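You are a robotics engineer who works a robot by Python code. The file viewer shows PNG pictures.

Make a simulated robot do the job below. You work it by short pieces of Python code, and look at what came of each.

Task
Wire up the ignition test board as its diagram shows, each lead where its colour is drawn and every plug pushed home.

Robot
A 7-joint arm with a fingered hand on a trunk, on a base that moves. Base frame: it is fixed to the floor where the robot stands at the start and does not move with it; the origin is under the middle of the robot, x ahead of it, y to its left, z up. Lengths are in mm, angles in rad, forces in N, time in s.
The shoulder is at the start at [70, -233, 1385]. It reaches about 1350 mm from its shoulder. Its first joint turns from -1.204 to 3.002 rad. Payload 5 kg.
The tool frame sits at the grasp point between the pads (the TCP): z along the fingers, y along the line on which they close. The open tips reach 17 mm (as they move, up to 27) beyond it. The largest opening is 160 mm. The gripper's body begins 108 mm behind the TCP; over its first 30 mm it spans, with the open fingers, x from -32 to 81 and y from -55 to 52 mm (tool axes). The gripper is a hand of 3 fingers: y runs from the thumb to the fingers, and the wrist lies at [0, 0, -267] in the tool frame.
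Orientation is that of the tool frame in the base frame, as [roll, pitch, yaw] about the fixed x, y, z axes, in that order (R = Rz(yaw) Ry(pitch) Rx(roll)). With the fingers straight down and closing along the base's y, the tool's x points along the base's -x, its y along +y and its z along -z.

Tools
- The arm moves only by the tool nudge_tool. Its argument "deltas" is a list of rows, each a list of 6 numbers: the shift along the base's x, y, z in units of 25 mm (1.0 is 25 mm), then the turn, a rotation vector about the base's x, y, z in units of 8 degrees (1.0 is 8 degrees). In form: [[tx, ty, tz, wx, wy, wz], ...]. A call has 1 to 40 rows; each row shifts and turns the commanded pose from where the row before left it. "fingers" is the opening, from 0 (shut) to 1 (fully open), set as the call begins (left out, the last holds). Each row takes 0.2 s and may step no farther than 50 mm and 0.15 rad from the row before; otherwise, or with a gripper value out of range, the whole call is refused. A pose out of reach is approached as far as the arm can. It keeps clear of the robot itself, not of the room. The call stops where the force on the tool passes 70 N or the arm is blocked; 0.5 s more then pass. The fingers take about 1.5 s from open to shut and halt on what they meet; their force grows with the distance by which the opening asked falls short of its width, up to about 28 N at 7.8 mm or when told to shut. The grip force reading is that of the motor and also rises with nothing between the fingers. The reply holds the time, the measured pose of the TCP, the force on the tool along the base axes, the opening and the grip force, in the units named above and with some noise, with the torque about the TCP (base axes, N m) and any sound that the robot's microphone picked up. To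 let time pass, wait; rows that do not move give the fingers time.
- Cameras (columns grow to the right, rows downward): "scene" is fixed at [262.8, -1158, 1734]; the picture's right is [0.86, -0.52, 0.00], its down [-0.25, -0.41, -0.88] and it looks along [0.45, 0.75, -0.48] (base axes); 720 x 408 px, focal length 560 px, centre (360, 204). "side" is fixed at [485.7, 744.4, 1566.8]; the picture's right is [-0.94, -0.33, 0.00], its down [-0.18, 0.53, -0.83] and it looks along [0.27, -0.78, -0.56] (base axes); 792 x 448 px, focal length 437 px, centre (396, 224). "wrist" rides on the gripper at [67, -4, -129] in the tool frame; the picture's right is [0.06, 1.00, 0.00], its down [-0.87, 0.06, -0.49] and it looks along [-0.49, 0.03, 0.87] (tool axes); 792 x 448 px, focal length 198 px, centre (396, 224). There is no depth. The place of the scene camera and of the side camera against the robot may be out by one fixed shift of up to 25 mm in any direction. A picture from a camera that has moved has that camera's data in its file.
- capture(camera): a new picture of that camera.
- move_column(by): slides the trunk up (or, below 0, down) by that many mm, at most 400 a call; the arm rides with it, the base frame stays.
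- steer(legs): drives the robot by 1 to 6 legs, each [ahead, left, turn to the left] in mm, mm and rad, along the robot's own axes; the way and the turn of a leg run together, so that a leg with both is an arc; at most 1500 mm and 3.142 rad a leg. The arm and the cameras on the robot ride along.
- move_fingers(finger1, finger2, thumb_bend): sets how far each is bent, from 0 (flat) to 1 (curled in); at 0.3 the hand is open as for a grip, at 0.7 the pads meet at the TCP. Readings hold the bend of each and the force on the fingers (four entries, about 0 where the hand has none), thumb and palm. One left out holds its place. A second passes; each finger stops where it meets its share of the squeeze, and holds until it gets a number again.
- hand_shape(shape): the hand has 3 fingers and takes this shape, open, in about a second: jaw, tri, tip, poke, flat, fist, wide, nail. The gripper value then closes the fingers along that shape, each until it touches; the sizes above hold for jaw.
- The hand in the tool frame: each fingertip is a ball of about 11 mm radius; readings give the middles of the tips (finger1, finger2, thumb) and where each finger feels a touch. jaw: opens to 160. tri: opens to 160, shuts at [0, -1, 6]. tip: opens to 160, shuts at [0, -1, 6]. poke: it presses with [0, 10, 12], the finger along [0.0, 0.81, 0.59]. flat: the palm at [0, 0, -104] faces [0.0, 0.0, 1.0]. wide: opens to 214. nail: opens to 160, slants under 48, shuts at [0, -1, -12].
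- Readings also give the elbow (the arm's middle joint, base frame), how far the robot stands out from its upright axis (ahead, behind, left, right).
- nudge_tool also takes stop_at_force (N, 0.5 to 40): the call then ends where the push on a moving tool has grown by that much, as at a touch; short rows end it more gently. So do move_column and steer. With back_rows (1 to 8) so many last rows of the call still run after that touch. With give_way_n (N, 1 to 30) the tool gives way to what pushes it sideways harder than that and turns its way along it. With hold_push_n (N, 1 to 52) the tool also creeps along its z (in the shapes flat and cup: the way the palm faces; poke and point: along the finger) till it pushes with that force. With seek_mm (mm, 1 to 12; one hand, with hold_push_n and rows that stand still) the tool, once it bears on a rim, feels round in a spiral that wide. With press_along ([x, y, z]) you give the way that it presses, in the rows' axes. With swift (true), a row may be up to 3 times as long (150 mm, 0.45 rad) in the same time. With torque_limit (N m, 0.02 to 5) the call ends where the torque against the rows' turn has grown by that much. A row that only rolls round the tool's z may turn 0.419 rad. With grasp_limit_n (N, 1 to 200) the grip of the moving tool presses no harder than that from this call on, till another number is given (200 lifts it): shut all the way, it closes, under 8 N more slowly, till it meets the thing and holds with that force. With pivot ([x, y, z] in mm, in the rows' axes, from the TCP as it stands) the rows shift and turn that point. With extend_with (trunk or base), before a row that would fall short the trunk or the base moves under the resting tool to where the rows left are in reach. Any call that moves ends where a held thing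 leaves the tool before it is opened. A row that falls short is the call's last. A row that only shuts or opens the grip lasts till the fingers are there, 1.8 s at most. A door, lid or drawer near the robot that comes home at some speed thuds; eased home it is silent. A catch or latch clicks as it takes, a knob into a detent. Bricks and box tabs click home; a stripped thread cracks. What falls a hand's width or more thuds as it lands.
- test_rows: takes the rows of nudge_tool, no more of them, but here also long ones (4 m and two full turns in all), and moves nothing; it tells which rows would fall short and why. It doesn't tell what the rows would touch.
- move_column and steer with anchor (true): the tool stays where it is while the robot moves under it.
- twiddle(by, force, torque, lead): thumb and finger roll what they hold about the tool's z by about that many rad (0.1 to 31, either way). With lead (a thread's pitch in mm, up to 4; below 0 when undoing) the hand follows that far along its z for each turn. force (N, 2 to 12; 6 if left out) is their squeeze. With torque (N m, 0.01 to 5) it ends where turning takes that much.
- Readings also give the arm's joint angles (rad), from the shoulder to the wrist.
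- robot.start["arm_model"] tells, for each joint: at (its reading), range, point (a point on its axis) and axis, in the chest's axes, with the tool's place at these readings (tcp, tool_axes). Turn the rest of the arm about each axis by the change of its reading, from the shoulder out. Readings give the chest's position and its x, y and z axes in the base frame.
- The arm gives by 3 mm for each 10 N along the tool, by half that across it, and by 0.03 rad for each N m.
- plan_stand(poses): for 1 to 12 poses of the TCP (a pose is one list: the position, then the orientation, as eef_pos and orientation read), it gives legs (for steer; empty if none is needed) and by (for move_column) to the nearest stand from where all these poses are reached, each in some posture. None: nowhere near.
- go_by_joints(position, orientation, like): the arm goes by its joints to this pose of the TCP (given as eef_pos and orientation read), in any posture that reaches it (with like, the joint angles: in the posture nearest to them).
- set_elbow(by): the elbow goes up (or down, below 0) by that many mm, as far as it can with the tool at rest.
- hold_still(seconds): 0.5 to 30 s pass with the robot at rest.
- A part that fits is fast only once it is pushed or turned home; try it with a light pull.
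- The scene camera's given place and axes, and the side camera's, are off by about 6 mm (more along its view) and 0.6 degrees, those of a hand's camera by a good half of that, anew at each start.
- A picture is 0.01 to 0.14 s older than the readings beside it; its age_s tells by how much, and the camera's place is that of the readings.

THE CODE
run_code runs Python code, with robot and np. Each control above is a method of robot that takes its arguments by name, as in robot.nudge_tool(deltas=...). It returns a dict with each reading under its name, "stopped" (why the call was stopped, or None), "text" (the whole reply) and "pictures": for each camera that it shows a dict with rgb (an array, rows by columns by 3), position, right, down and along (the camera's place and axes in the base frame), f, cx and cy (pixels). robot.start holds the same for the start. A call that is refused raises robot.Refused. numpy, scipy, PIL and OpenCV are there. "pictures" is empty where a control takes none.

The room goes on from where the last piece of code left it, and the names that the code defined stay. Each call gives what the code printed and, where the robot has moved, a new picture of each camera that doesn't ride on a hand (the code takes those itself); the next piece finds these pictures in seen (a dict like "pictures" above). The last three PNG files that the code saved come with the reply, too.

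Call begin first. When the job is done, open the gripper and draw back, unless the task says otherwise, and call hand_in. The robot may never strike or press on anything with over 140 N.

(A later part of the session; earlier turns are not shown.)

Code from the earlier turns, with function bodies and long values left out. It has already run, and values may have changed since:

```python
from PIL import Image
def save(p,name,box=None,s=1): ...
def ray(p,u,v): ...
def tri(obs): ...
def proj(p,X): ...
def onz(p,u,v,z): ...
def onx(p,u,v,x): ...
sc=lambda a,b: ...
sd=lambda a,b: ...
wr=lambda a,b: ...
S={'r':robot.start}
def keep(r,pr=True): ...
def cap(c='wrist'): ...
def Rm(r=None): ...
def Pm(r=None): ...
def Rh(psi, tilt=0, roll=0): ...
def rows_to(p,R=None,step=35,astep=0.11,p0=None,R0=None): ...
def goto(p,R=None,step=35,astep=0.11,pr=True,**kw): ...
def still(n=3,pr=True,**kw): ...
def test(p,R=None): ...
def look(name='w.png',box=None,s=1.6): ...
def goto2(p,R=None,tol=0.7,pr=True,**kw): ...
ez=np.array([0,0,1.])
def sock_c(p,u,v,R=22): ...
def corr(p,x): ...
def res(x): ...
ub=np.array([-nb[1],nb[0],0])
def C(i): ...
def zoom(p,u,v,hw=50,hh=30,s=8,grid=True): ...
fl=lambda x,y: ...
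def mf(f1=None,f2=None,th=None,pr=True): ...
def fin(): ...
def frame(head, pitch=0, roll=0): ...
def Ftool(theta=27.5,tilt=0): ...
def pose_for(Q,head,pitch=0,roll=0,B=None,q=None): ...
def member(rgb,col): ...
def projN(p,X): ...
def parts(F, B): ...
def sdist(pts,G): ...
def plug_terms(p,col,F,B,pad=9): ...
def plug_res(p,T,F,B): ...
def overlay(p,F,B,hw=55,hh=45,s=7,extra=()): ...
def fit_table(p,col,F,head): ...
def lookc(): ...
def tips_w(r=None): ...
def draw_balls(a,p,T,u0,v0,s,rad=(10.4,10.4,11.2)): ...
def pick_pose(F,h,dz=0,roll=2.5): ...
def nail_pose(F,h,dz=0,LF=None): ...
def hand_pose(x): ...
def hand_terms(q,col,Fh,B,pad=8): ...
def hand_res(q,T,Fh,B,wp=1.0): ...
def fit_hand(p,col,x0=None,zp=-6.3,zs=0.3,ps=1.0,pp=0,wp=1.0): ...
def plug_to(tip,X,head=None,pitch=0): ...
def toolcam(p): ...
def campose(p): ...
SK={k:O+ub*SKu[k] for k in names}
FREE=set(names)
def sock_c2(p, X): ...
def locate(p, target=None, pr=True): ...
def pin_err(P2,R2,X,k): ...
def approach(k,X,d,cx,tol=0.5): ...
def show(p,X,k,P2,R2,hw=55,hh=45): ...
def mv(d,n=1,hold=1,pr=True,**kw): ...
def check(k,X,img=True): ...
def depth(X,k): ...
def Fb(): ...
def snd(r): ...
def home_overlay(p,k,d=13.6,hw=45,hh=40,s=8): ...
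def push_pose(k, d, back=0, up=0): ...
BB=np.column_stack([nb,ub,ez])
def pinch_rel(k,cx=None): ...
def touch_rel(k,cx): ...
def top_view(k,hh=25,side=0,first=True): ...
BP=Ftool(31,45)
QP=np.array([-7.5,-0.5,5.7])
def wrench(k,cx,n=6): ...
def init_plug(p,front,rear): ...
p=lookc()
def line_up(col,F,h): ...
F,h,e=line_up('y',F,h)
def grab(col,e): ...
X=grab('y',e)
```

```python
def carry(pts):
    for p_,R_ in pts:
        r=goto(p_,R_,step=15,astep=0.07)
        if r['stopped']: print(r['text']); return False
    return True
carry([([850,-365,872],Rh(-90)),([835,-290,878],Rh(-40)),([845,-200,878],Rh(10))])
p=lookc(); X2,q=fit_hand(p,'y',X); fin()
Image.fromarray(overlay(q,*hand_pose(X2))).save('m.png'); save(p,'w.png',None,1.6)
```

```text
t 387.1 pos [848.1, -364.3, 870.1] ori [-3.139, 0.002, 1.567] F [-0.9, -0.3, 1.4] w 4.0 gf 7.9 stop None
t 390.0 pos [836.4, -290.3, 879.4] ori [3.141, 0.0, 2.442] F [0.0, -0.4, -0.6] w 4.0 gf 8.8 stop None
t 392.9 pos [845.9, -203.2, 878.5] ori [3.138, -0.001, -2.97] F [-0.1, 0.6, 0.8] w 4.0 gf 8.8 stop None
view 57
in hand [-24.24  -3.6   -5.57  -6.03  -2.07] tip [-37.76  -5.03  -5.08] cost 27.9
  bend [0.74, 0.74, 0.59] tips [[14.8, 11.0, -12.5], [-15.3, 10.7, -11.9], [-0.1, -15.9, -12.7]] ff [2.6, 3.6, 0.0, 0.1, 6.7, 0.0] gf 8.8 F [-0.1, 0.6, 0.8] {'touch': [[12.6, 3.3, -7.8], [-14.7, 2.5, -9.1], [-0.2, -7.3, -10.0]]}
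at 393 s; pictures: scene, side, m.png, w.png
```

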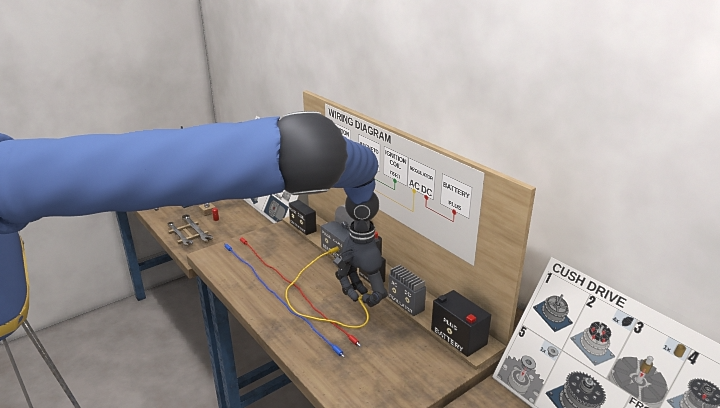

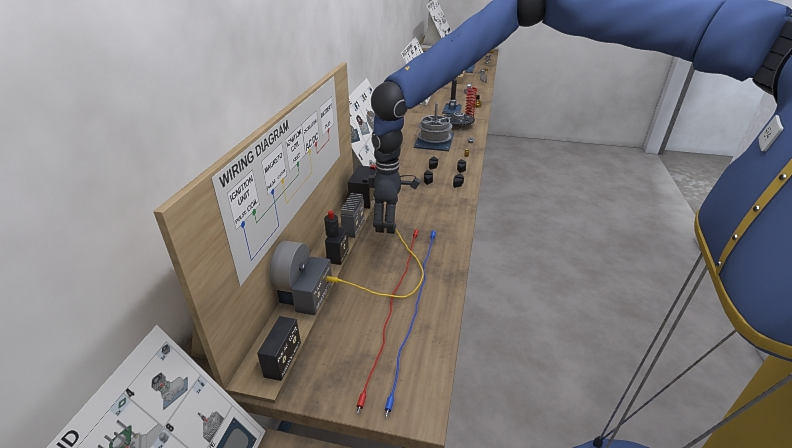

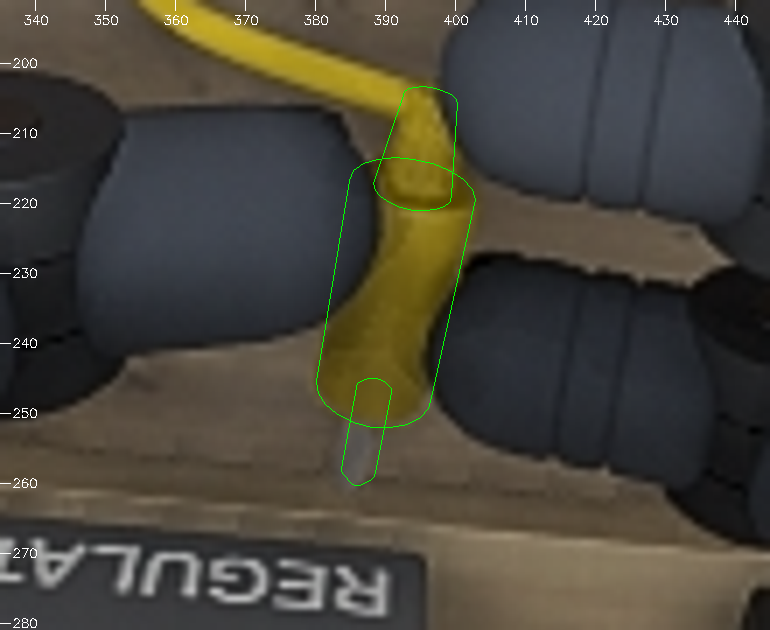

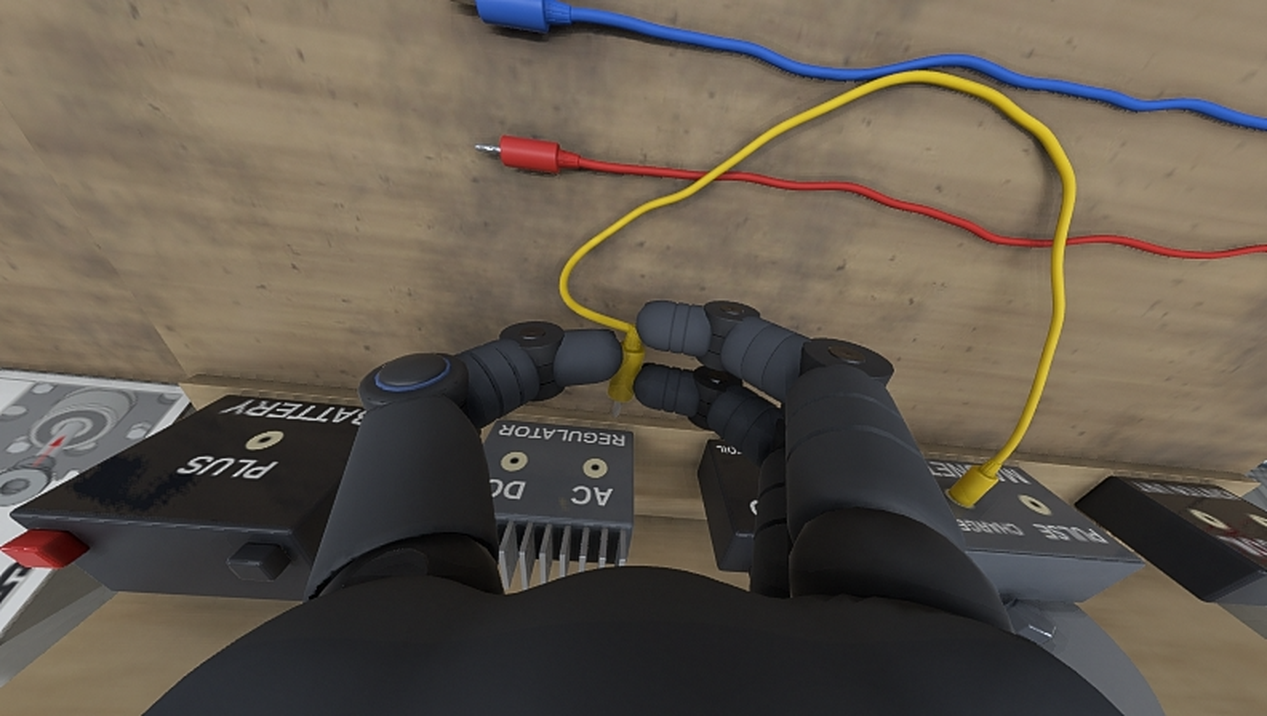

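```python
X[1]=-4.15; X[3]=-8.3
def near(k,X,cx=None):
    approach(k,X,30,np.zeros(6) if cx is None else cx,tol=1.0); still(2,False)
    p=lookc(); q,P2,R2,cx=locate(p,k); e=pin_err(P2,R2,X,k)
    approach(k,X,12,cx); still(2,False)
    e,a=check(k,X); ims=[a]
    mv([-4-e[0],-e[1],-e[2]-0.3],3,2)
    p=lookc(); q,P2,R2,cx=locate(p,k); e=pin_err(P2,R2,X,k); ims.append(show(p,X,k,P2,R2))
    Image.fromarray((255*(np.hstack(ims)/255.)**0.6).astype(np.uint8)).save('m.png')
    return e,cx
e,cx=near('AC',X)
```

```text
t 395.7 pos [873.6, -209.8, 862.0] ori [3.141, 0.003, -2.879] F [-0.2, -0.8, -0.3] w 4.0 gf 8.3 stop None
view 58
  seen {'AC': [0.0, -0.0], 'mgP': [-0.4, -0.1], 'iuC': [0.2, 0.1], 'plus': [-0.1, 0.1], 'DC': [0.1, 0.0]} corr [0.02 0.14 0.06] [ 0.01  0.   -0.11]
  pin vs AC (in,left,up) [-29.94   1.06  -1.38] yaw 0.1 pitch -0.1
t 398.7 pos [890.9, -206.6, 863.0] ori [-3.138, 0.004, -2.877] F [-0.3, 0.1, -0.4] w 4.0 gf 8.9 stop None
view 59
  seen {'AC': [0.0, -0.0], 'mgP': [-0.0, 0.1], 'plus': [-0.0, 0.1]} corr [0.52 1.33 0.18] [-0.1  -0.01 -0.11]
  pin vs AC (in,left,up) [-11.82   1.03   0.41] yaw 0.1 pitch 0.2
t 400.2 pos [900.5, -207.0, 863.3] ori [-3.138, 0.004, -2.879] F [-1.1, 0.0, 0.1] w 3.9 gf 8.2 stop None
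view 60
  seen {'mgP': [-0.0, 0.0], 'plus': [0.0, -0.0]} corr [-0.12 -0.16 -0.27] [ 0.04  0.01 -0.08]
  pin vs AC (in,left,up) [-3.38 -0.74 -0.18] yaw 0.2 pitch 0.2
at 400 s; pictures: scene, side, m.png
```

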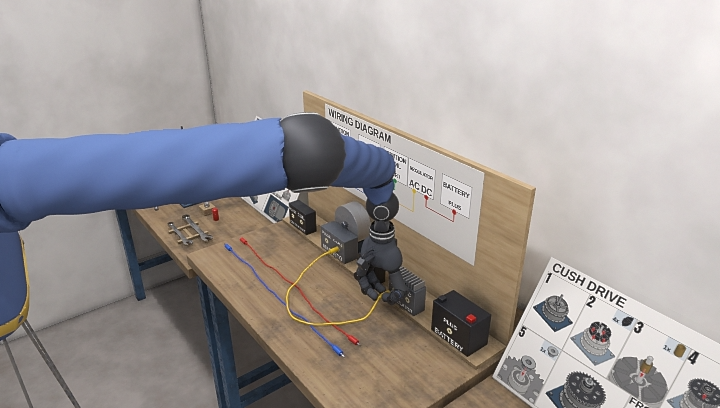

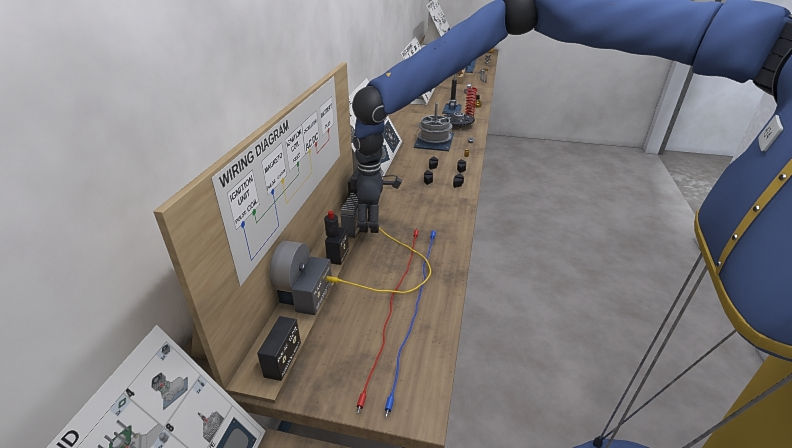

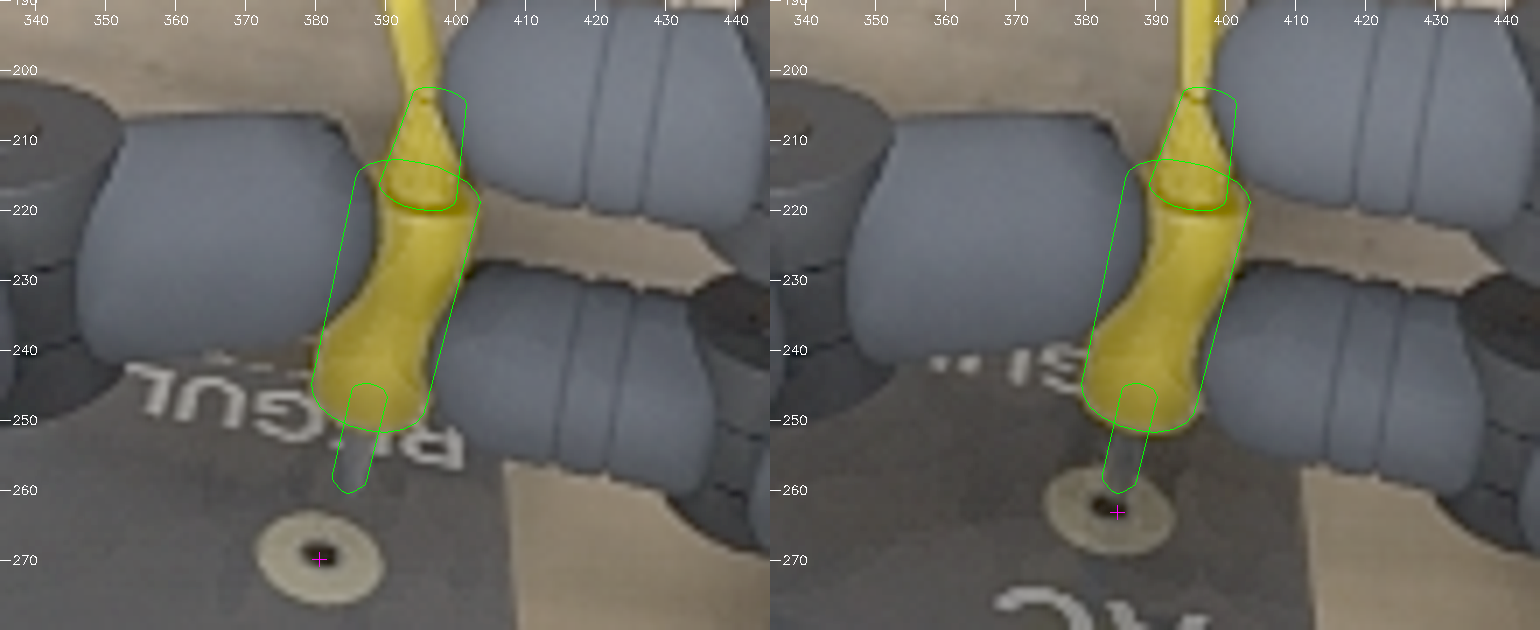

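```python
def wr2(k,cx,n=3):
    Fs=[];Ts=[]
    for i in range(n):
        r=still(2,False); snd(r); Fs.append(r.get('mean force') or r['ft_force']); Ts.append(r['wrist_torque'])
    f=np.mean(Fs,0);t=np.mean(Ts,0); rr=(SK[k]-Pm()-cx[:3])/1000
    return f@BB,(t-np.cross(rr,f))@BB*1000
def feed(k,X,cx,n=12,fmax=8.5,dmax=11.5):
    for i in range(n):
        f,M=wr2(k,cx); d=depth(X,k)+cx[:3]@BB; t=S['r'].get('touch')
        print('  d',d,'F',f,'M',M,S['r']['finger forces'],t and t[1])
        if f[0]<-fmax or d[0]>dmax: break
        if t and t[1] is not None and t[1][0]<-21: print('finger on box'); break
        dl=np.clip(-M[2]/120,-0.6,0.6) if abs(M[2])>30 else 0; dz=np.clip(M[1]/120,-0.6,0.6) if abs(M[1])>30 else 0
        mv([1.5,dl,dz],1,0,pr=False)
    e,a=check(k,X); Image.fromarray((255*(a/255.)**0.6).astype(np.uint8)).save('m.png'); return e
cx[:3]+=0.8*ub
mv([3,0,-0.2],2,0,pr=False)
e=feed('AC',X,cx)
```

```text
d [-2.16  0.05  0.37] F [ 0.04 -0.09  0.01] M [-2.3  13.92 13.48] [2.5, 3.6, 0.0, 0.0, 6.4, 0.0] [-14.0, 2.3, -9.8]
  d [ 0.36  0.97 -0.43] F [-0.54 -0.19 -0.38] M [ -0.77  -0.63 -18.67] [2.9, 3.3, 0.0, 0.1, 6.4, 0.1] [-14.1, 3.2, -9.3]
  d [ 0.89  0.3  -1.23] F [-0.6   0.11 -0.5 ] M [24.74 -6.33  9.74] [2.8, 3.4, 0.0, 0.2, 6.1, 0.0] [-13.7, 2.5, -9.1]
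  d [ 2.42  0.53 -1.13] F [-2.54 -0.31 -0.4 ] M [  4.84 -16.07  -9.6 ] [4.5, 5.6, 0.0, 0.0, 10.2, 0.0] [-14.7, 3.2, -9.3]
  d [4.27 0.82 0.57] F [-3.36 -0.16 -0.13] M [-28.38  11.61 -16.56] [4.7, 5.5, 0.0, 0.1, 10.1, 0.1] [-14.2, 2.8, -8.7]
  d [6.13 1.2  0.47] F [-2.73 -0.2  -0.3 ] M [-5.4   3.95  4.45] [4.6, 5.4, 0.0, 0.0, 10.2, 0.1] [-14.2, 2.3, -8.8]
  d [ 7.05  0.49 -0.73] F [-3.85 -0.16  0.57] M [ 5.58 10.45  2.47] [4.4, 5.8, 0.1, 0.1, 10.2, 0.1] [-13.9, 2.9, -9.5]
  d [ 7.31  0.97 -0.03] F [-5.21 -0.02  0.34] M [ 2.81  6.62 22.14] [4.9, 5.9, 0.0, 0.0, 10.1, 0.0] [-13.3, 2.6, -9.4]
  d [ 8.57  0.71 -1.17] F [-7.9  -0.07  1.02] M [10.72  1.21 -4.24] [4.9, 6.3, 0.0, 0.1, 10.9, 0.0] [-14.3, 2.6, -9.6]
  d [ 8.44  0.47 -0.76] F [-10.07  -0.06   0.82] M [-4.86 -6.94  8.89] [5.4, 6.1, 0.0, 0.0, 10.9, 0.1] [-13.7, 3.2, -8.8]
view 61
  seen {'mgP': [-0.0, 0.0], 'plus': [0.0, 0.0]} corr [ 1.1   1.13 -0.05] [ 0.14  0.02 -0.01]
  pin vs AC (in,left,up) [10.11 -0.08 -0.67] yaw 0.2 pitch 0.1
at 423 s; pictures: scene, side, m.png
```

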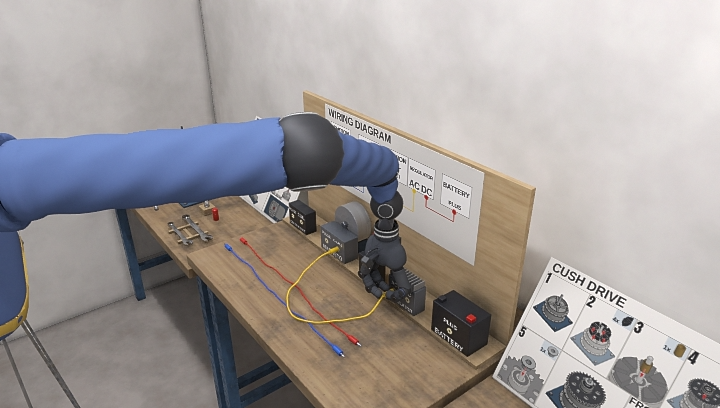

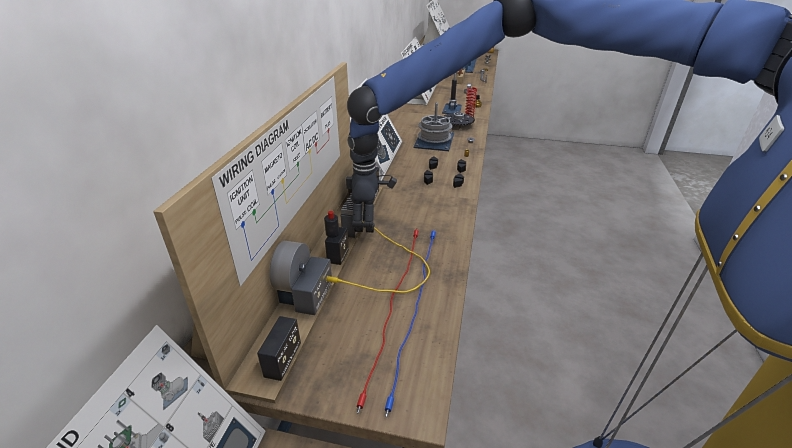

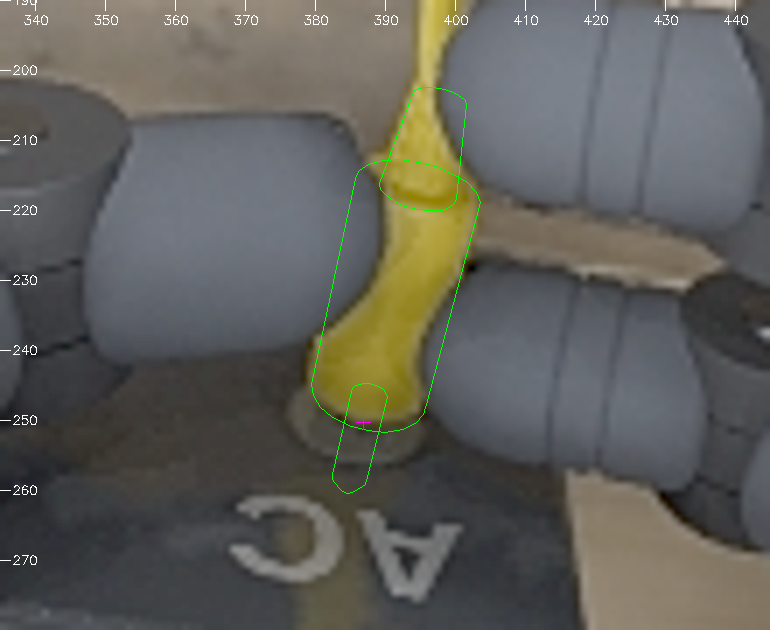

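```python
def release(k):
    r=mv([-3,0,0],2,2); print(Fb())
    r=still(4,fingers=0.2); print(Fb())
    r=mv([-8,0,0],2,2); fin()
    p=lookc(); a=home_overlay(p,k,8.7)
    mv([-10,0,45],4,0); return a
def to_push(k,d=8.7,op=0.4,theta=38):
    global BP,QP
    BP=Ftool(theta,45); QP=np.array([-7.5,-0.5,5.9])
    p_,R_=push_pose(k,d,70,75); goto(p_,R_,pr=False)
    keep(robot.hand_shape(shape='jaw'),False); still(4,False,fingers=op)
    p_,R_=push_pose(k,d,5,45); goto2(p_,R_,tol=1.5); still(2,False)
    p=lookc(); q,P2,R2,cx=locate(p); print((tips_w()+cx[:3]-SK[k])@BB)
    save(p,'w.png',None,1.6); return cx
FREE.discard('AC')
a=release('AC'); Image.fromarray((255*(a/255.)**0.7).astype(np.uint8)).save('m.png')
cx=to_push('AC')
```

```text
t 424.4 pos [913.3, -204.9, 862.7] ori [-3.134, 0.007, -2.877] F [-2.0, -1.2, 0.0] w 2.5 gf 10.1 stop None
[-2.94 -0.64  0.48]
t 426.1 pos [913.6, -205.1, 863.1] ori [-3.138, 0.006, -2.879] F [-0.4, -0.6, 0.7] w 32.1 gf 0.0 stop None
[-0.43 -0.12  0.06]
t 427.0 pos [903.7, -206.9, 863.0] ori [-3.137, 0.006, -2.879] F [0.2, -0.4, 0.6] w 32.1 gf 0.1 stop None
  bend [0.67, 0.67, 0.53] tips [[14.4, 26.7, -11.5], [-14.5, 26.4, -11.7], [0.1, -27.7, -12.2]] ff [0.0, 0.0, 0.0, 0.0, 0.0, 0.1] gf 0.1 F [-0.08, 0.69, 0.33] {}
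view 62
t 428.2 pos [893.7, -208.8, 907.5] ori [-3.137, 0.008, -2.879] F [-0.3, -0.3, -0.7] w 32.1 gf 0.0 stop None
t 436.0 pos [888.8, -213.3, 913.9] ori [-2.587, 0.592, -2.192] F [0.7, -0.1, 0.2] w 63.3 gf 0.0 stop None
view 63
  seen {'plus': [-0.0, -0.0], 'DC': [0.1, 0.1]} corr [-1.38  1.32  0.46] [ 0.    0.01 -0.07]
[[-76.56  20.34  14.66]
 [-59.96  39.02  31.27]
 [-31.39 -37.86  61.95]]
at 437 s; pictures: scene, side, m.png, w.png
```

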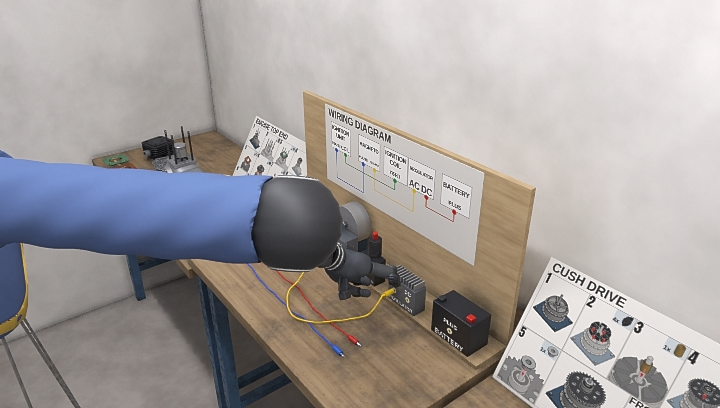

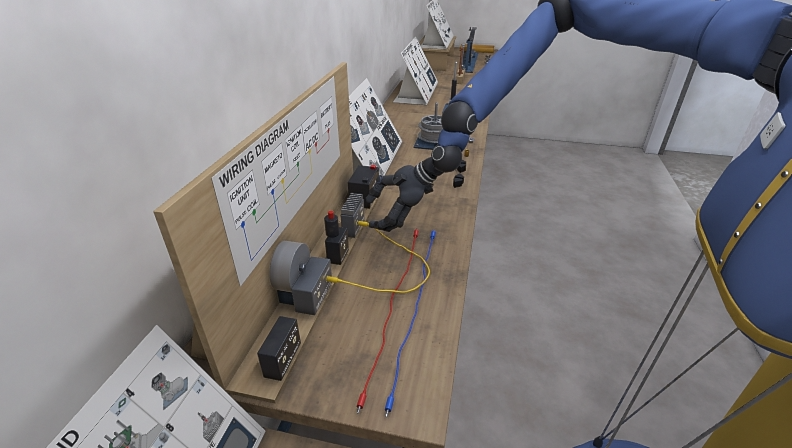

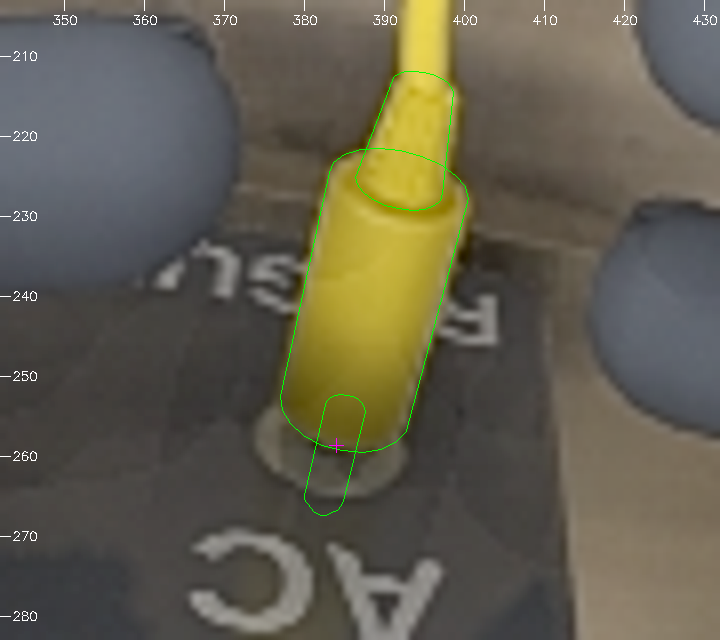

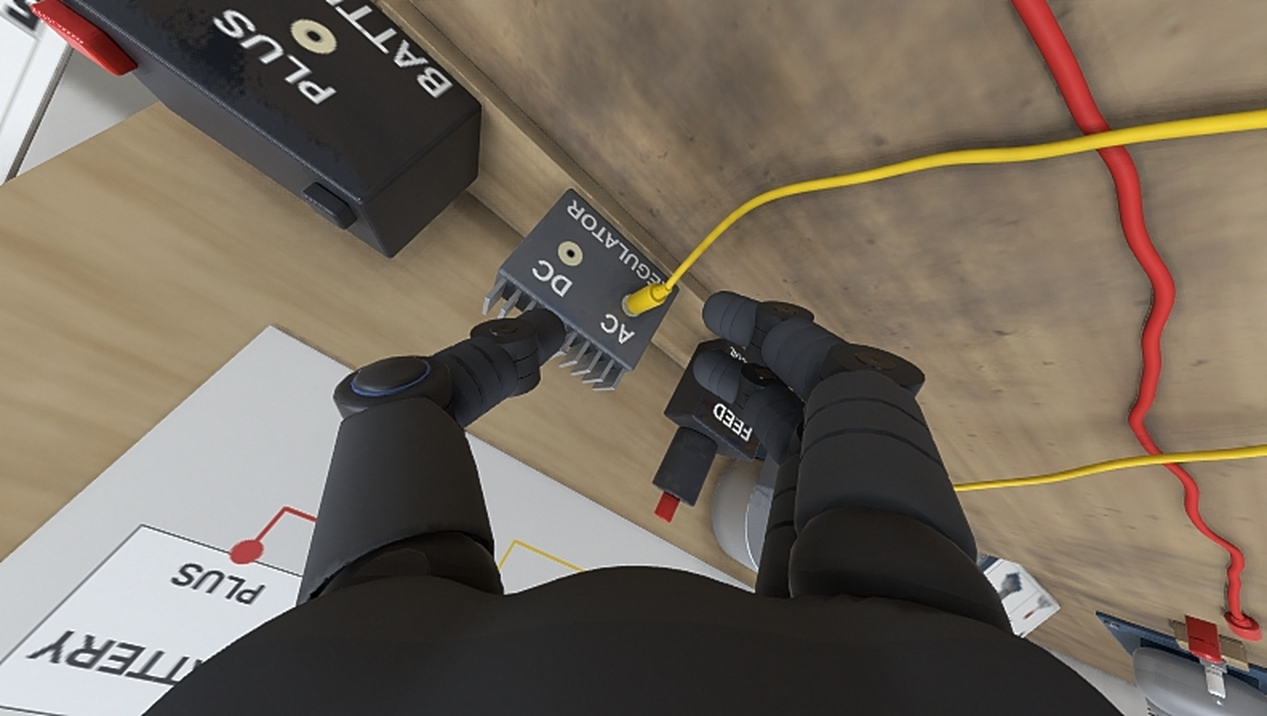

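```python
def boot_grip(k,cx,d=8.7,back=-1.0):
    p_,R_=push_pose(k,d,back,0.3); goto2(p_-cx[:3],R_,tol=0.6,step=10); still(2,False)
    p=lookc(); q,P2,R2,cx=locate(p); e=(P2+R2@QP-SK[k])@BB; print('pinch',e); fin()
    ims=[home_overlay(p,k,d,55,45,7)]
    if abs(e[1])>0.9 or abs(e[2]-0.3)>0.9:
        mv([0,-e[1]*0.8,-(e[2]-0.3)*0.8],1,2,pr=False); print('pinch',pinch_rel(k,cx))
    r=still(6,False,fingers=0,grasp_limit_n=10); print(Fb(),r['finger forces'],touch_rel(k,cx))
    r=still(5,False,fingers=0,grasp_limit_n=22); print(Fb(),r['finger forces'],touch_rel(k,cx)); fin()
    p=lookc(); ims.append(home_overlay(p,k,d,55,45,7))
    Image.fromarray((255*(np.hstack(ims)/255.)**0.7).astype(np.uint8)).save('m.png'); return cx
cx=boot_grip('AC',cx)
```

```text
t 439.8 pos [898.2, -213.6, 867.1] ori [-2.6, 0.591, -2.199] F [0.2, -0.1, -0.2] w 63.3 gf 0.0 stop None
view 64
  seen {'feed': [0.0, 0.0], 'plus': [-0.0, -0.0]} corr [-0.44  0.23  0.65] [ 0.04 -0.01 -0.  ]
pinch [-35.52  -1.62  -0.66]
  bend [0.54, 0.54, 0.54] tips [[15.3, 41.4, 5.7], [-14.7, 41.7, 5.7], [-0.5, -44.7, 4.5]] ff [0.0, 0.0, 0.1, 0.0, 0.1, 0.0] gf 0.1 F [0.32, 0.49, -0.55] {}
pinch [-36.5    0.24   1.82]
[-0.14 -0.17  0.12] [0.1, 2.3, 0.0, 0.1, 2.2, 0.1] [None, [-31.3, 6.8, 1.4], [-30.6, -6.0, 3.6]]
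[-0.42 -0.08  0.19] [0.0, 2.8, 0.1, 0.0, 2.8, 0.0] [None, [-31.3, 7.7, 1.5], [-31.4, -5.9, 3.3]]
  bend [0.72, 0.7, 0.69] tips [[15.4, 4.5, 6.1], [-14.8, 11.3, 5.8], [-0.3, -13.2, 3.9]] ff [0.0, 2.8, 0.1, 0.0, 2.8, 0.0] gf 5.2 F [-0.41, -0.13, 0.19] {'touch': [None, [-15.0, 3.3, 9.8], [-7.7, -8.2, 8.4]]}
view 65
at 446 s; pictures: scene, side, m.png
```

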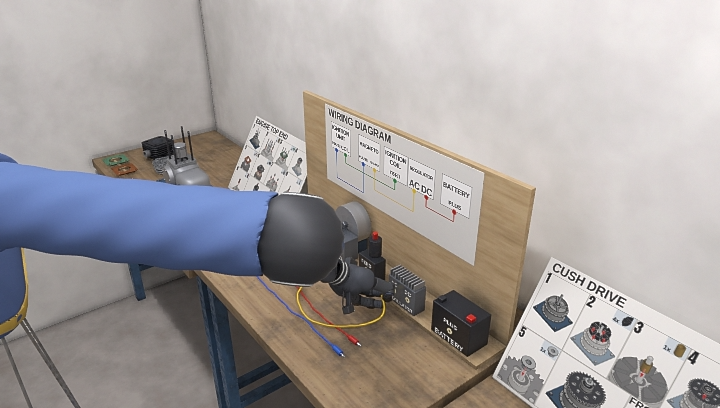

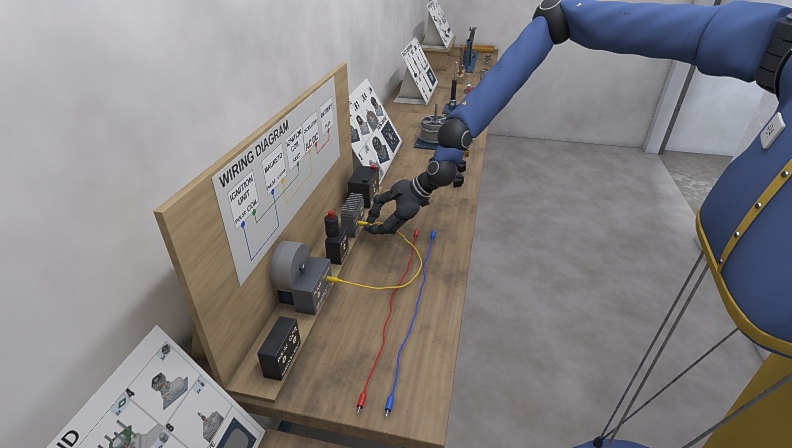

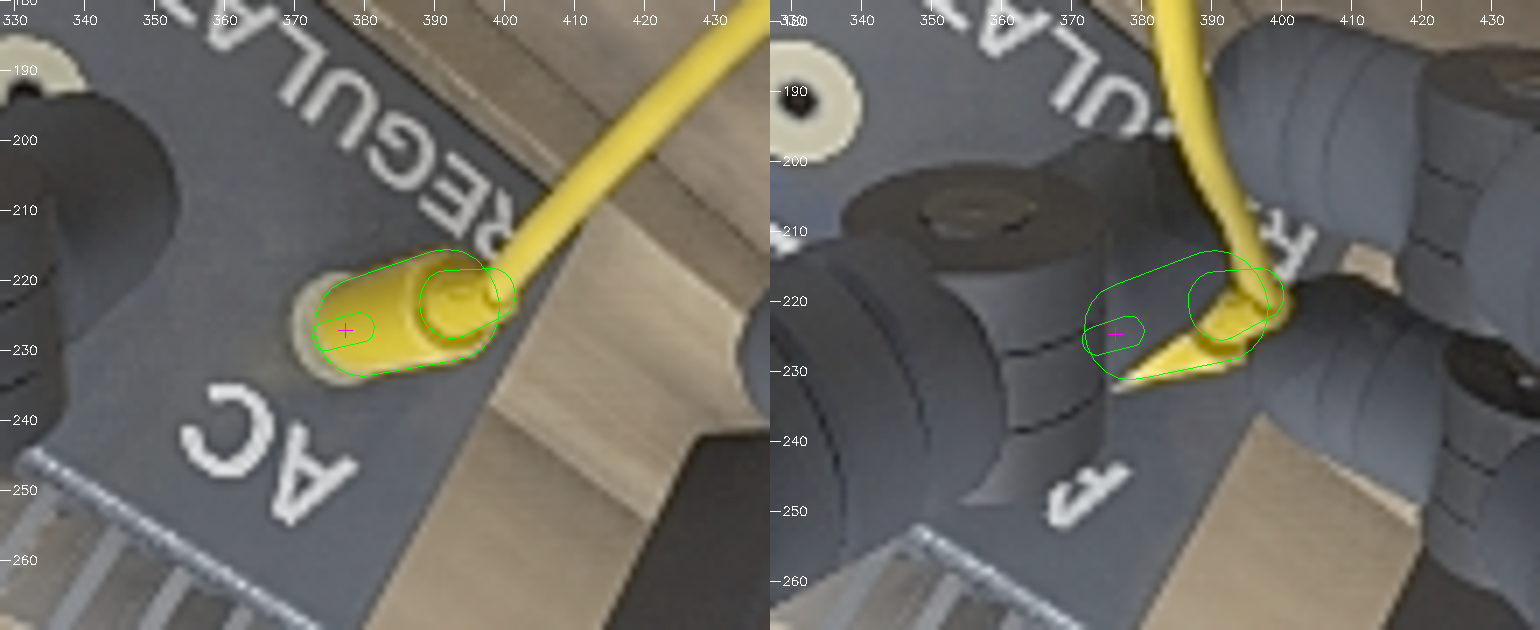

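```python
still(3,False,fingers=0.12)
mv([-3.2,0,-1.0],2,3,pr=False); print('pinch',pinch_rel('AC',cx))
r=still(6,False,fingers=0,grasp_limit_n=10); print(Fb(),r['finger forces'],touch_rel('AC',cx))
r=still(5,False,fingers=0,grasp_limit_n=200); print(Fb(),r['finger forces'],touch_rel('AC',cx)); fin()
f,M=wrench('AC',cx,3)
```

```text
pinch [-38.96  -0.87  -0.69]
[-0.15 -0.61  0.34] [0.1, 3.3, 0.1, 0.0, 2.4, 0.1] [None, [-38.3, 4.8, -1.4], [-35.3, -2.3, 0.4]]
[ 0.6  -1.42  0.51] [0.0, 5.7, 0.0, 0.1, 4.3, 0.0] [None, [-37.6, 3.2, -0.5], [-37.5, -2.1, 0.6]]
  bend [0.71, 0.7, 0.7] tips [[14.3, 8.2, 7.0], [-15.3, 11.3, 6.9], [0.1, -7.6, 6.4]] ff [0.0, 5.7, 0.0, 0.1, 4.3, 0.0] gf 12.8 F [0.76, -1.34, 0.51] {'touch': [None, [-10.7, 2.3, 6.6], [-8.2, -2.4, 5.9]]}
  pinch [-38.67  -1.    -0.59] F [ 1.01 -1.14  0.19] M(mouth) Nmm [-10.81 -11.08  52.44] 5.6 4.4 [None, [-37.2, 3.6, -0.5], [-36.6, -2.6, -0.0]]
at 453 s; pictures: scene, side
```

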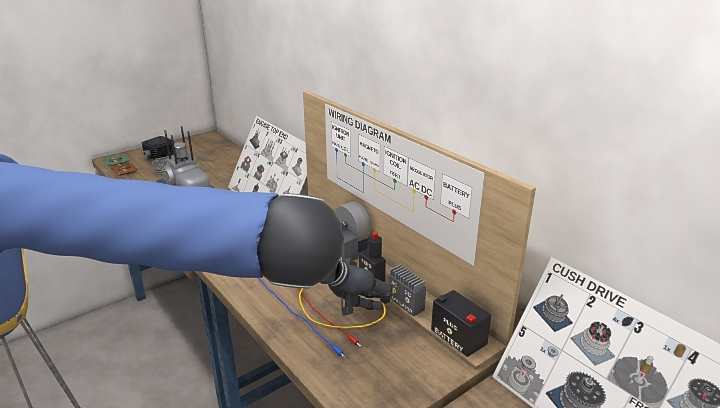

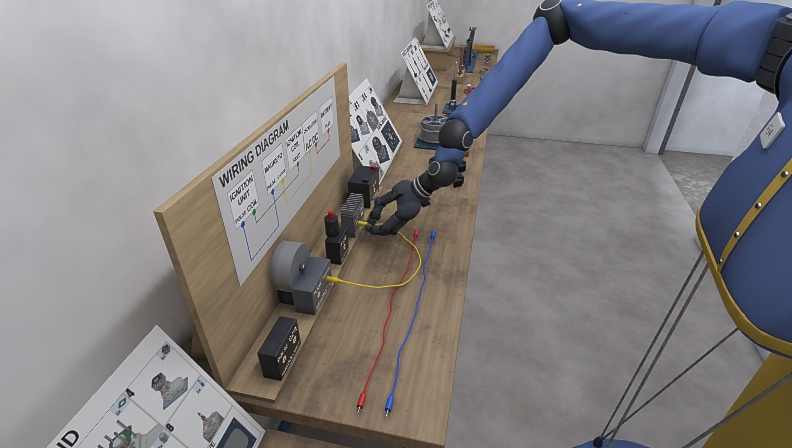

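```python
for i in range(4):
    r=still(6,False,fingers=0); print(r['grasp_force'],Fb(),r['finger forces'],r['fingertips'],touch_rel('AC',cx))
print(r['text'])
```

```text
12.5 [ 1.18 -1.03  0.27] [0.1, 5.8, 0.0, 0.1, 4.5, 0.1] [[15.3, 7.7, 7.1], [-15.3, 11.3, 6.9], [0.1, -7.6, 6.4]] [None, [-37.2, 3.8, -1.2], [-37.1, -2.2, 0.4]]
12.5 [ 1.1  -1.02  0.68] [0.0, 5.7, 0.1, 0.0, 4.5, 0.0] [[15.3, 7.7, 7.1], [-15.3, 11.3, 6.9], [0.1, -7.6, 6.4]] [None, [-38.3, 3.6, -0.8], [-38.0, -2.7, 1.2]]
12.2 [ 1.13 -0.84  0.48] [0.0, 5.6, 0.1, 0.1, 4.6, 0.1] [[15.3, 7.7, 7.1], [-15.3, 11.3, 6.9], [0.1, -7.6, 6.4]] [None, [-36.9, 4.2, -0.8], [-38.2, -2.7, -0.0]]
12.8 [ 1.02 -0.96  0.41] [0.0, 5.7, 0.1, 0.0, 4.6, 0.0] [[15.3, 7.7, 7.1], [-15.3, 11.3, 6.9], [0.1, -7.6, 6.4]] [None, [-36.8, 4.1, -1.0], [-38.1, -1.5, 0.8]]
time_s: 458.0
eef_pos: [894.9, -213.7, 867.6]
orientation: [-2.6, 0.592, -2.199]
ft_force: [1.0, -0.5, -1.0]
mean force: [1.12, -0.84, 0.41]
wrist_torque: [-0.01, 0.02, 0.02]
width: 0.0
grasp_force: 12.8
shape: jaw
bend: [0.71, 0.7, 0.7]
finger forces: [0.0, 5.7, 0.1, 0.0, 4.6, 0.0]
fingertips: [[15.3, 7.7, 7.1], [-15.3, 11.3, 6.9], [0.1, -7.6, 6.4]]
touch: [-, [-11.4, 2.9, 7.5], [-8.3, -1.7, 5.3]]
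joint angles: [1.564, 0.742, -2.155, 1.829, -0.4, -0.726, -0.002]
elbow: [504.2, -589.6, 1373.3]
joints allow a turn about the tool's z of: [5.236, -3.142]
trunk travel left (down, up): [-786.0, 154.0]
robot x, y, heading: [-3.4, 1.5, 0.005]
stands out: [923.0, 280.0, 280.0, 694.0]
chest position: [7.7, -6.3, 1395.3]
chest axes: [[1.0, 0.0, -0.0047], [0.0, 1.0, 0.0043], [0.0047, -0.0043, 1.0]]
at 458 s; pictures: scene, side
```

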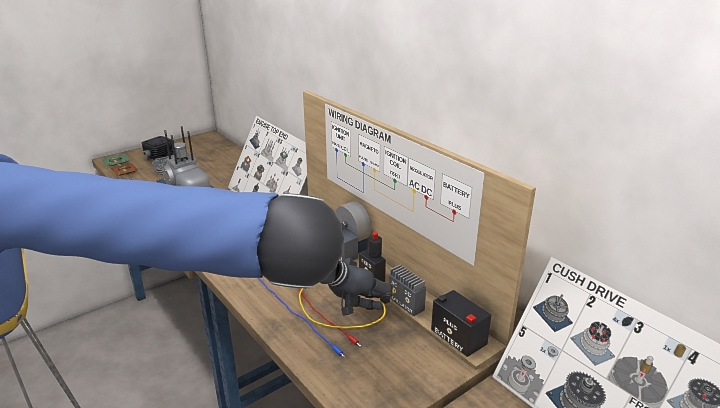

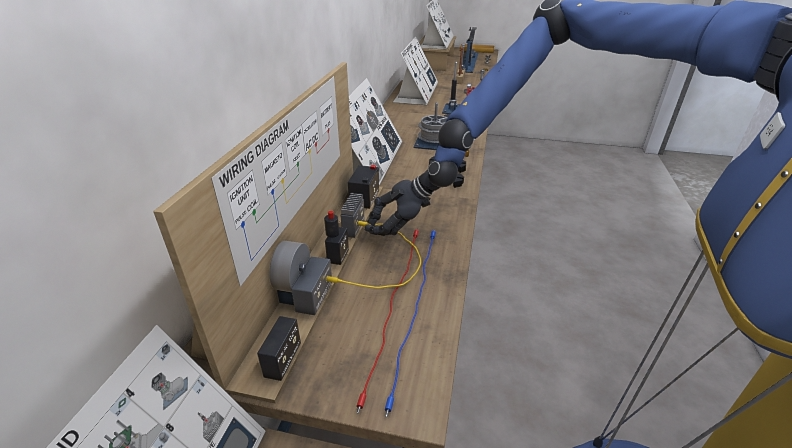

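```python
def push_home(k,cx,n=18,fmax=26,lim=-27.5):
    for i in range(n):
        f,M=wr2(k,cx,2); pr_=pinch_rel(k,cx); r=S['r']
        print('  pinch',pr_,'F',f,'M',M[1:],r['finger forces'][1],r['finger forces'][4],r['grasp_force'],touch_rel(k,cx)[1:])
        if (f[0]<-fmax and np.linalg.norm(M[1:])<90) or f[0]<-fmax-6 or pr_[0]>lim: break
        dl=np.clip(-M[2]/110,-1.2,1.2) if abs(M[2])>35 else 0; dz=np.clip(M[1]/140,-0.8,0.8) if abs(M[1])>35 else 0
        snd(mv([1.5 if f[0]>-fmax else 0,dl,dz],1,0,pr=False))
push_home('AC',cx)
```

```text
pinch [-38.67  -1.    -0.59] F [ 0.81 -0.72  0.19] M [11.57 33.41] 5.6 4.7 12.6 [[-38.1, 3.5, -0.4], [-37.6, -1.2, 0.3]]
  pinch [-38.37  -0.13  -0.39] F [-0.89 -1.31 -0.09] M [ 2.21 72.68] 7.9 7.0 18.2 [[-37.2, 5.8, -1.6], [-36.4, -0.6, 0.4]]
  pinch [-37.2   -1.14  -0.49] F [-2.73 -1.56  0.  ] M [  6.3  106.49] 14.6 12.1 27.7 [[-35.4, 5.5, -1.1], [-37.8, -2.6, 0.2]]
  pinch [-36.84  -0.68   0.81] F [-5.17 -0.41  0.14] M [38.01 68.06] 16.1 12.8 28.3 [[-35.1, 6.4, 0.9], [-37.5, -1.2, 1.9]]
  pinch [-36.54  -0.6    0.58] F [-8.64 -0.48 -0.12] M [ 4.29 59.66] 16.7 14.2 27.5 [[-35.0, 6.4, 0.7], [-36.3, -1.1, 0.7]]
  pinch [-35.26  -1.64   0.28] F [-11.28   0.17   0.01] M [21.11 55.89] 18.0 14.5 28.3 [[-33.6, 6.1, 0.3], [-34.7, -2.7, 0.1]]
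  pinch [-35.19  -1.84  -1.33] F [-13.83   0.64   0.22] M [55.17 17.33] 18.8 15.3 28.3 [[-33.2, 5.3, -1.3], [-34.3, -2.9, -1.0]]
  !! heard: snap
  pinch [-33.67  -3.66   0.49] F [-9.14  0.75 -0.04] M [32.05 20.93] 17.9 13.2 28.4 [[-31.5, 3.2, 0.9], [-34.7, -4.2, 1.2]]
  pinch [-31.95  -1.84  -0.31] F [-9.92  0.61 -0.07] M [33.44 44.81] 18.8 14.7 28.1 [[-29.8, 4.2, 0.0], [-32.9, -2.2, -0.2]]
  pinch [-31.7   -2.14  -0.42] F [-12.66   0.89  -0.01] M [-19.39  47.9 ] 19.9 14.5 28.2 [[-29.4, 6.5, -1.0], [-32.8, -2.8, 0.4]]
  pinch [-31.3   -2.86  -0.82] F [-16.56   0.63   0.21] M [10.93 81.2 ] 21.0 15.2 28.1 [[-28.0, 5.1, -0.8], [-32.5, -3.8, -0.2]]
  pinch [-30.16  -3.4   -0.44] F [-20.41   1.98   0.65] M [37.94 76.05] 23.2 14.6 27.9 [[-27.2, 6.3, -0.5], [-30.7, -4.2, 0.1]]
  pinch [-30.62  -4.63  -0.35] F [-24.26   2.09   0.12] M [25.37 50.93] 24.7 14.7 27.7 [[-28.5, 5.7, -0.2], [-31.0, -4.2, 0.8]]
  pinch [-30.42  -4.65  -0.65] F [-26.91   1.31   1.21] M [68.6  87.11] 25.2 15.9 27.5 [[-28.0, 5.3, -2.0], [-29.8, -5.2, -0.1]]
  pinch [-29.82  -5.51   0.05] F [-24.21   1.37   0.28] M [ 41.57 118.88] 27.1 15.0 28.0 [[-26.8, 5.6, -1.0], [-31.0, -4.7, -0.1]]
  pinch [-28.94  -3.88  -0.46] F [-28.52   1.92  -0.12] M [ 39.49 207.91] 29.1 15.8 28.2 [[-26.1, 8.2, -1.9], [-30.9, -3.0, -1.7]]
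  pinch [-27.75  -5.72   0.54] F [-27.15   3.81  -0.42] M [ 14.18 112.64] 28.8 13.4 27.6 [[-24.7, 6.2, -0.8], [-31.1, -4.7, 0.1]]
  pinch [-29.58  -6.72   0.24] F [-25.49   4.97  -0.69] M [16.03 77.77] 29.1 11.6 28.2 [[-27.2, 5.4, -1.2], [-32.8, -5.5, -0.9]]
at 485 s; pictures: scene, side
```

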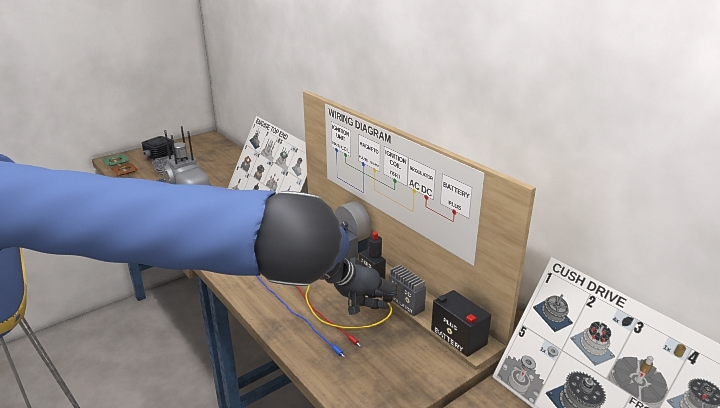

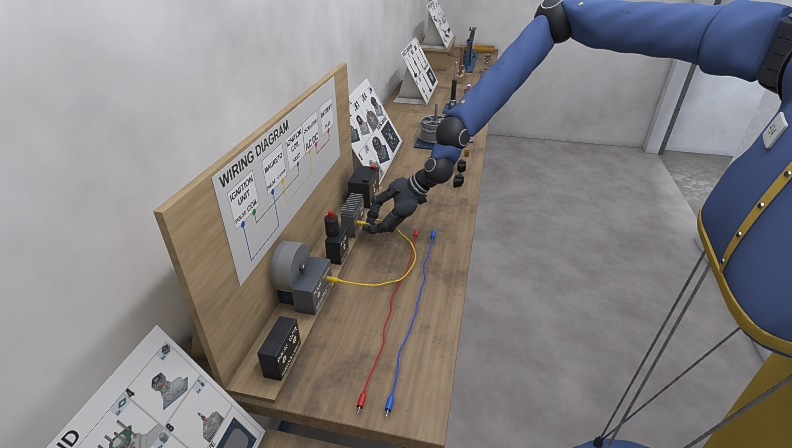

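```python
_keep0=keep
def keep(r,pr=True):
    _keep0(r,pr)
    for l in r['text'].split('\n'):
        if 'heard' in l: print('  ** t',r['time_s'],l)
    return r
def snd(r): pass
def let_go(k):
    f=Fb(); mv([max(-9,f[0]/3.0),np.clip(f[1]*0.7,-3,3),0],3,2); print(Fb())
    r=still(5,fingers=0.42); print(Fb()); fin()
    p=lookc(); a=home_overlay(p,k,13.6,55,45,7)
    mv([-4,0,30],4,0,stop_at_force=4); mv([-15,0,35],3,1)
    p=lookc(); save(p,'w.png',None,1.6)
    Image.fromarray(a).save('m.png')
let_go('AC')
```

```text
t 485.7 pos [905.0, -218.8, 868.1] ori [-2.603, 0.589, -2.189] F [-10.2, 0.6, -1.9] w 0.0 gf 28.5 stop None
[-11.21   0.87  -1.96]
t 489.0 pos [902.8, -216.5, 869.7] ori [-2.613, 0.587, -2.184] F [-3.3, 0.6, -1.3] w 67.3 gf 0.1 stop None
[-1.49  0.45 -0.49]
  bend [0.53, 0.53, 0.53] tips [[14.5, 45.3, 7.5], [-14.5, 44.2, 6.3], [1.0, -45.0, 3.8]] ff [0.0, 0.0, 0.0, 0.0, 3.0, 0.0] gf 0.1 F [-1.53, 0.28, -0.49] {'touch': [None, None, [-7.4, -48.8, 17.9]]}
view 66
t 490.1 pos [902.1, -218.7, 875.1] ori [-2.6, 0.592, -2.201] F [-5.7, 0.8, 0.1] w 68.3 gf 0.0 stop stopped in row 2: the force on the tool changed by as much as was asked; the commanded pose now lies on the row's line, as far along as the tool got
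t 491.2 pos [888.7, -220.6, 909.9] ori [-2.604, 0.591, -2.197] F [-0.6, 0.2, 0.1] w 67.5 gf 0.0 stop None
view 67
at 491 s; pictures: scene, side, w.png, m.png
```

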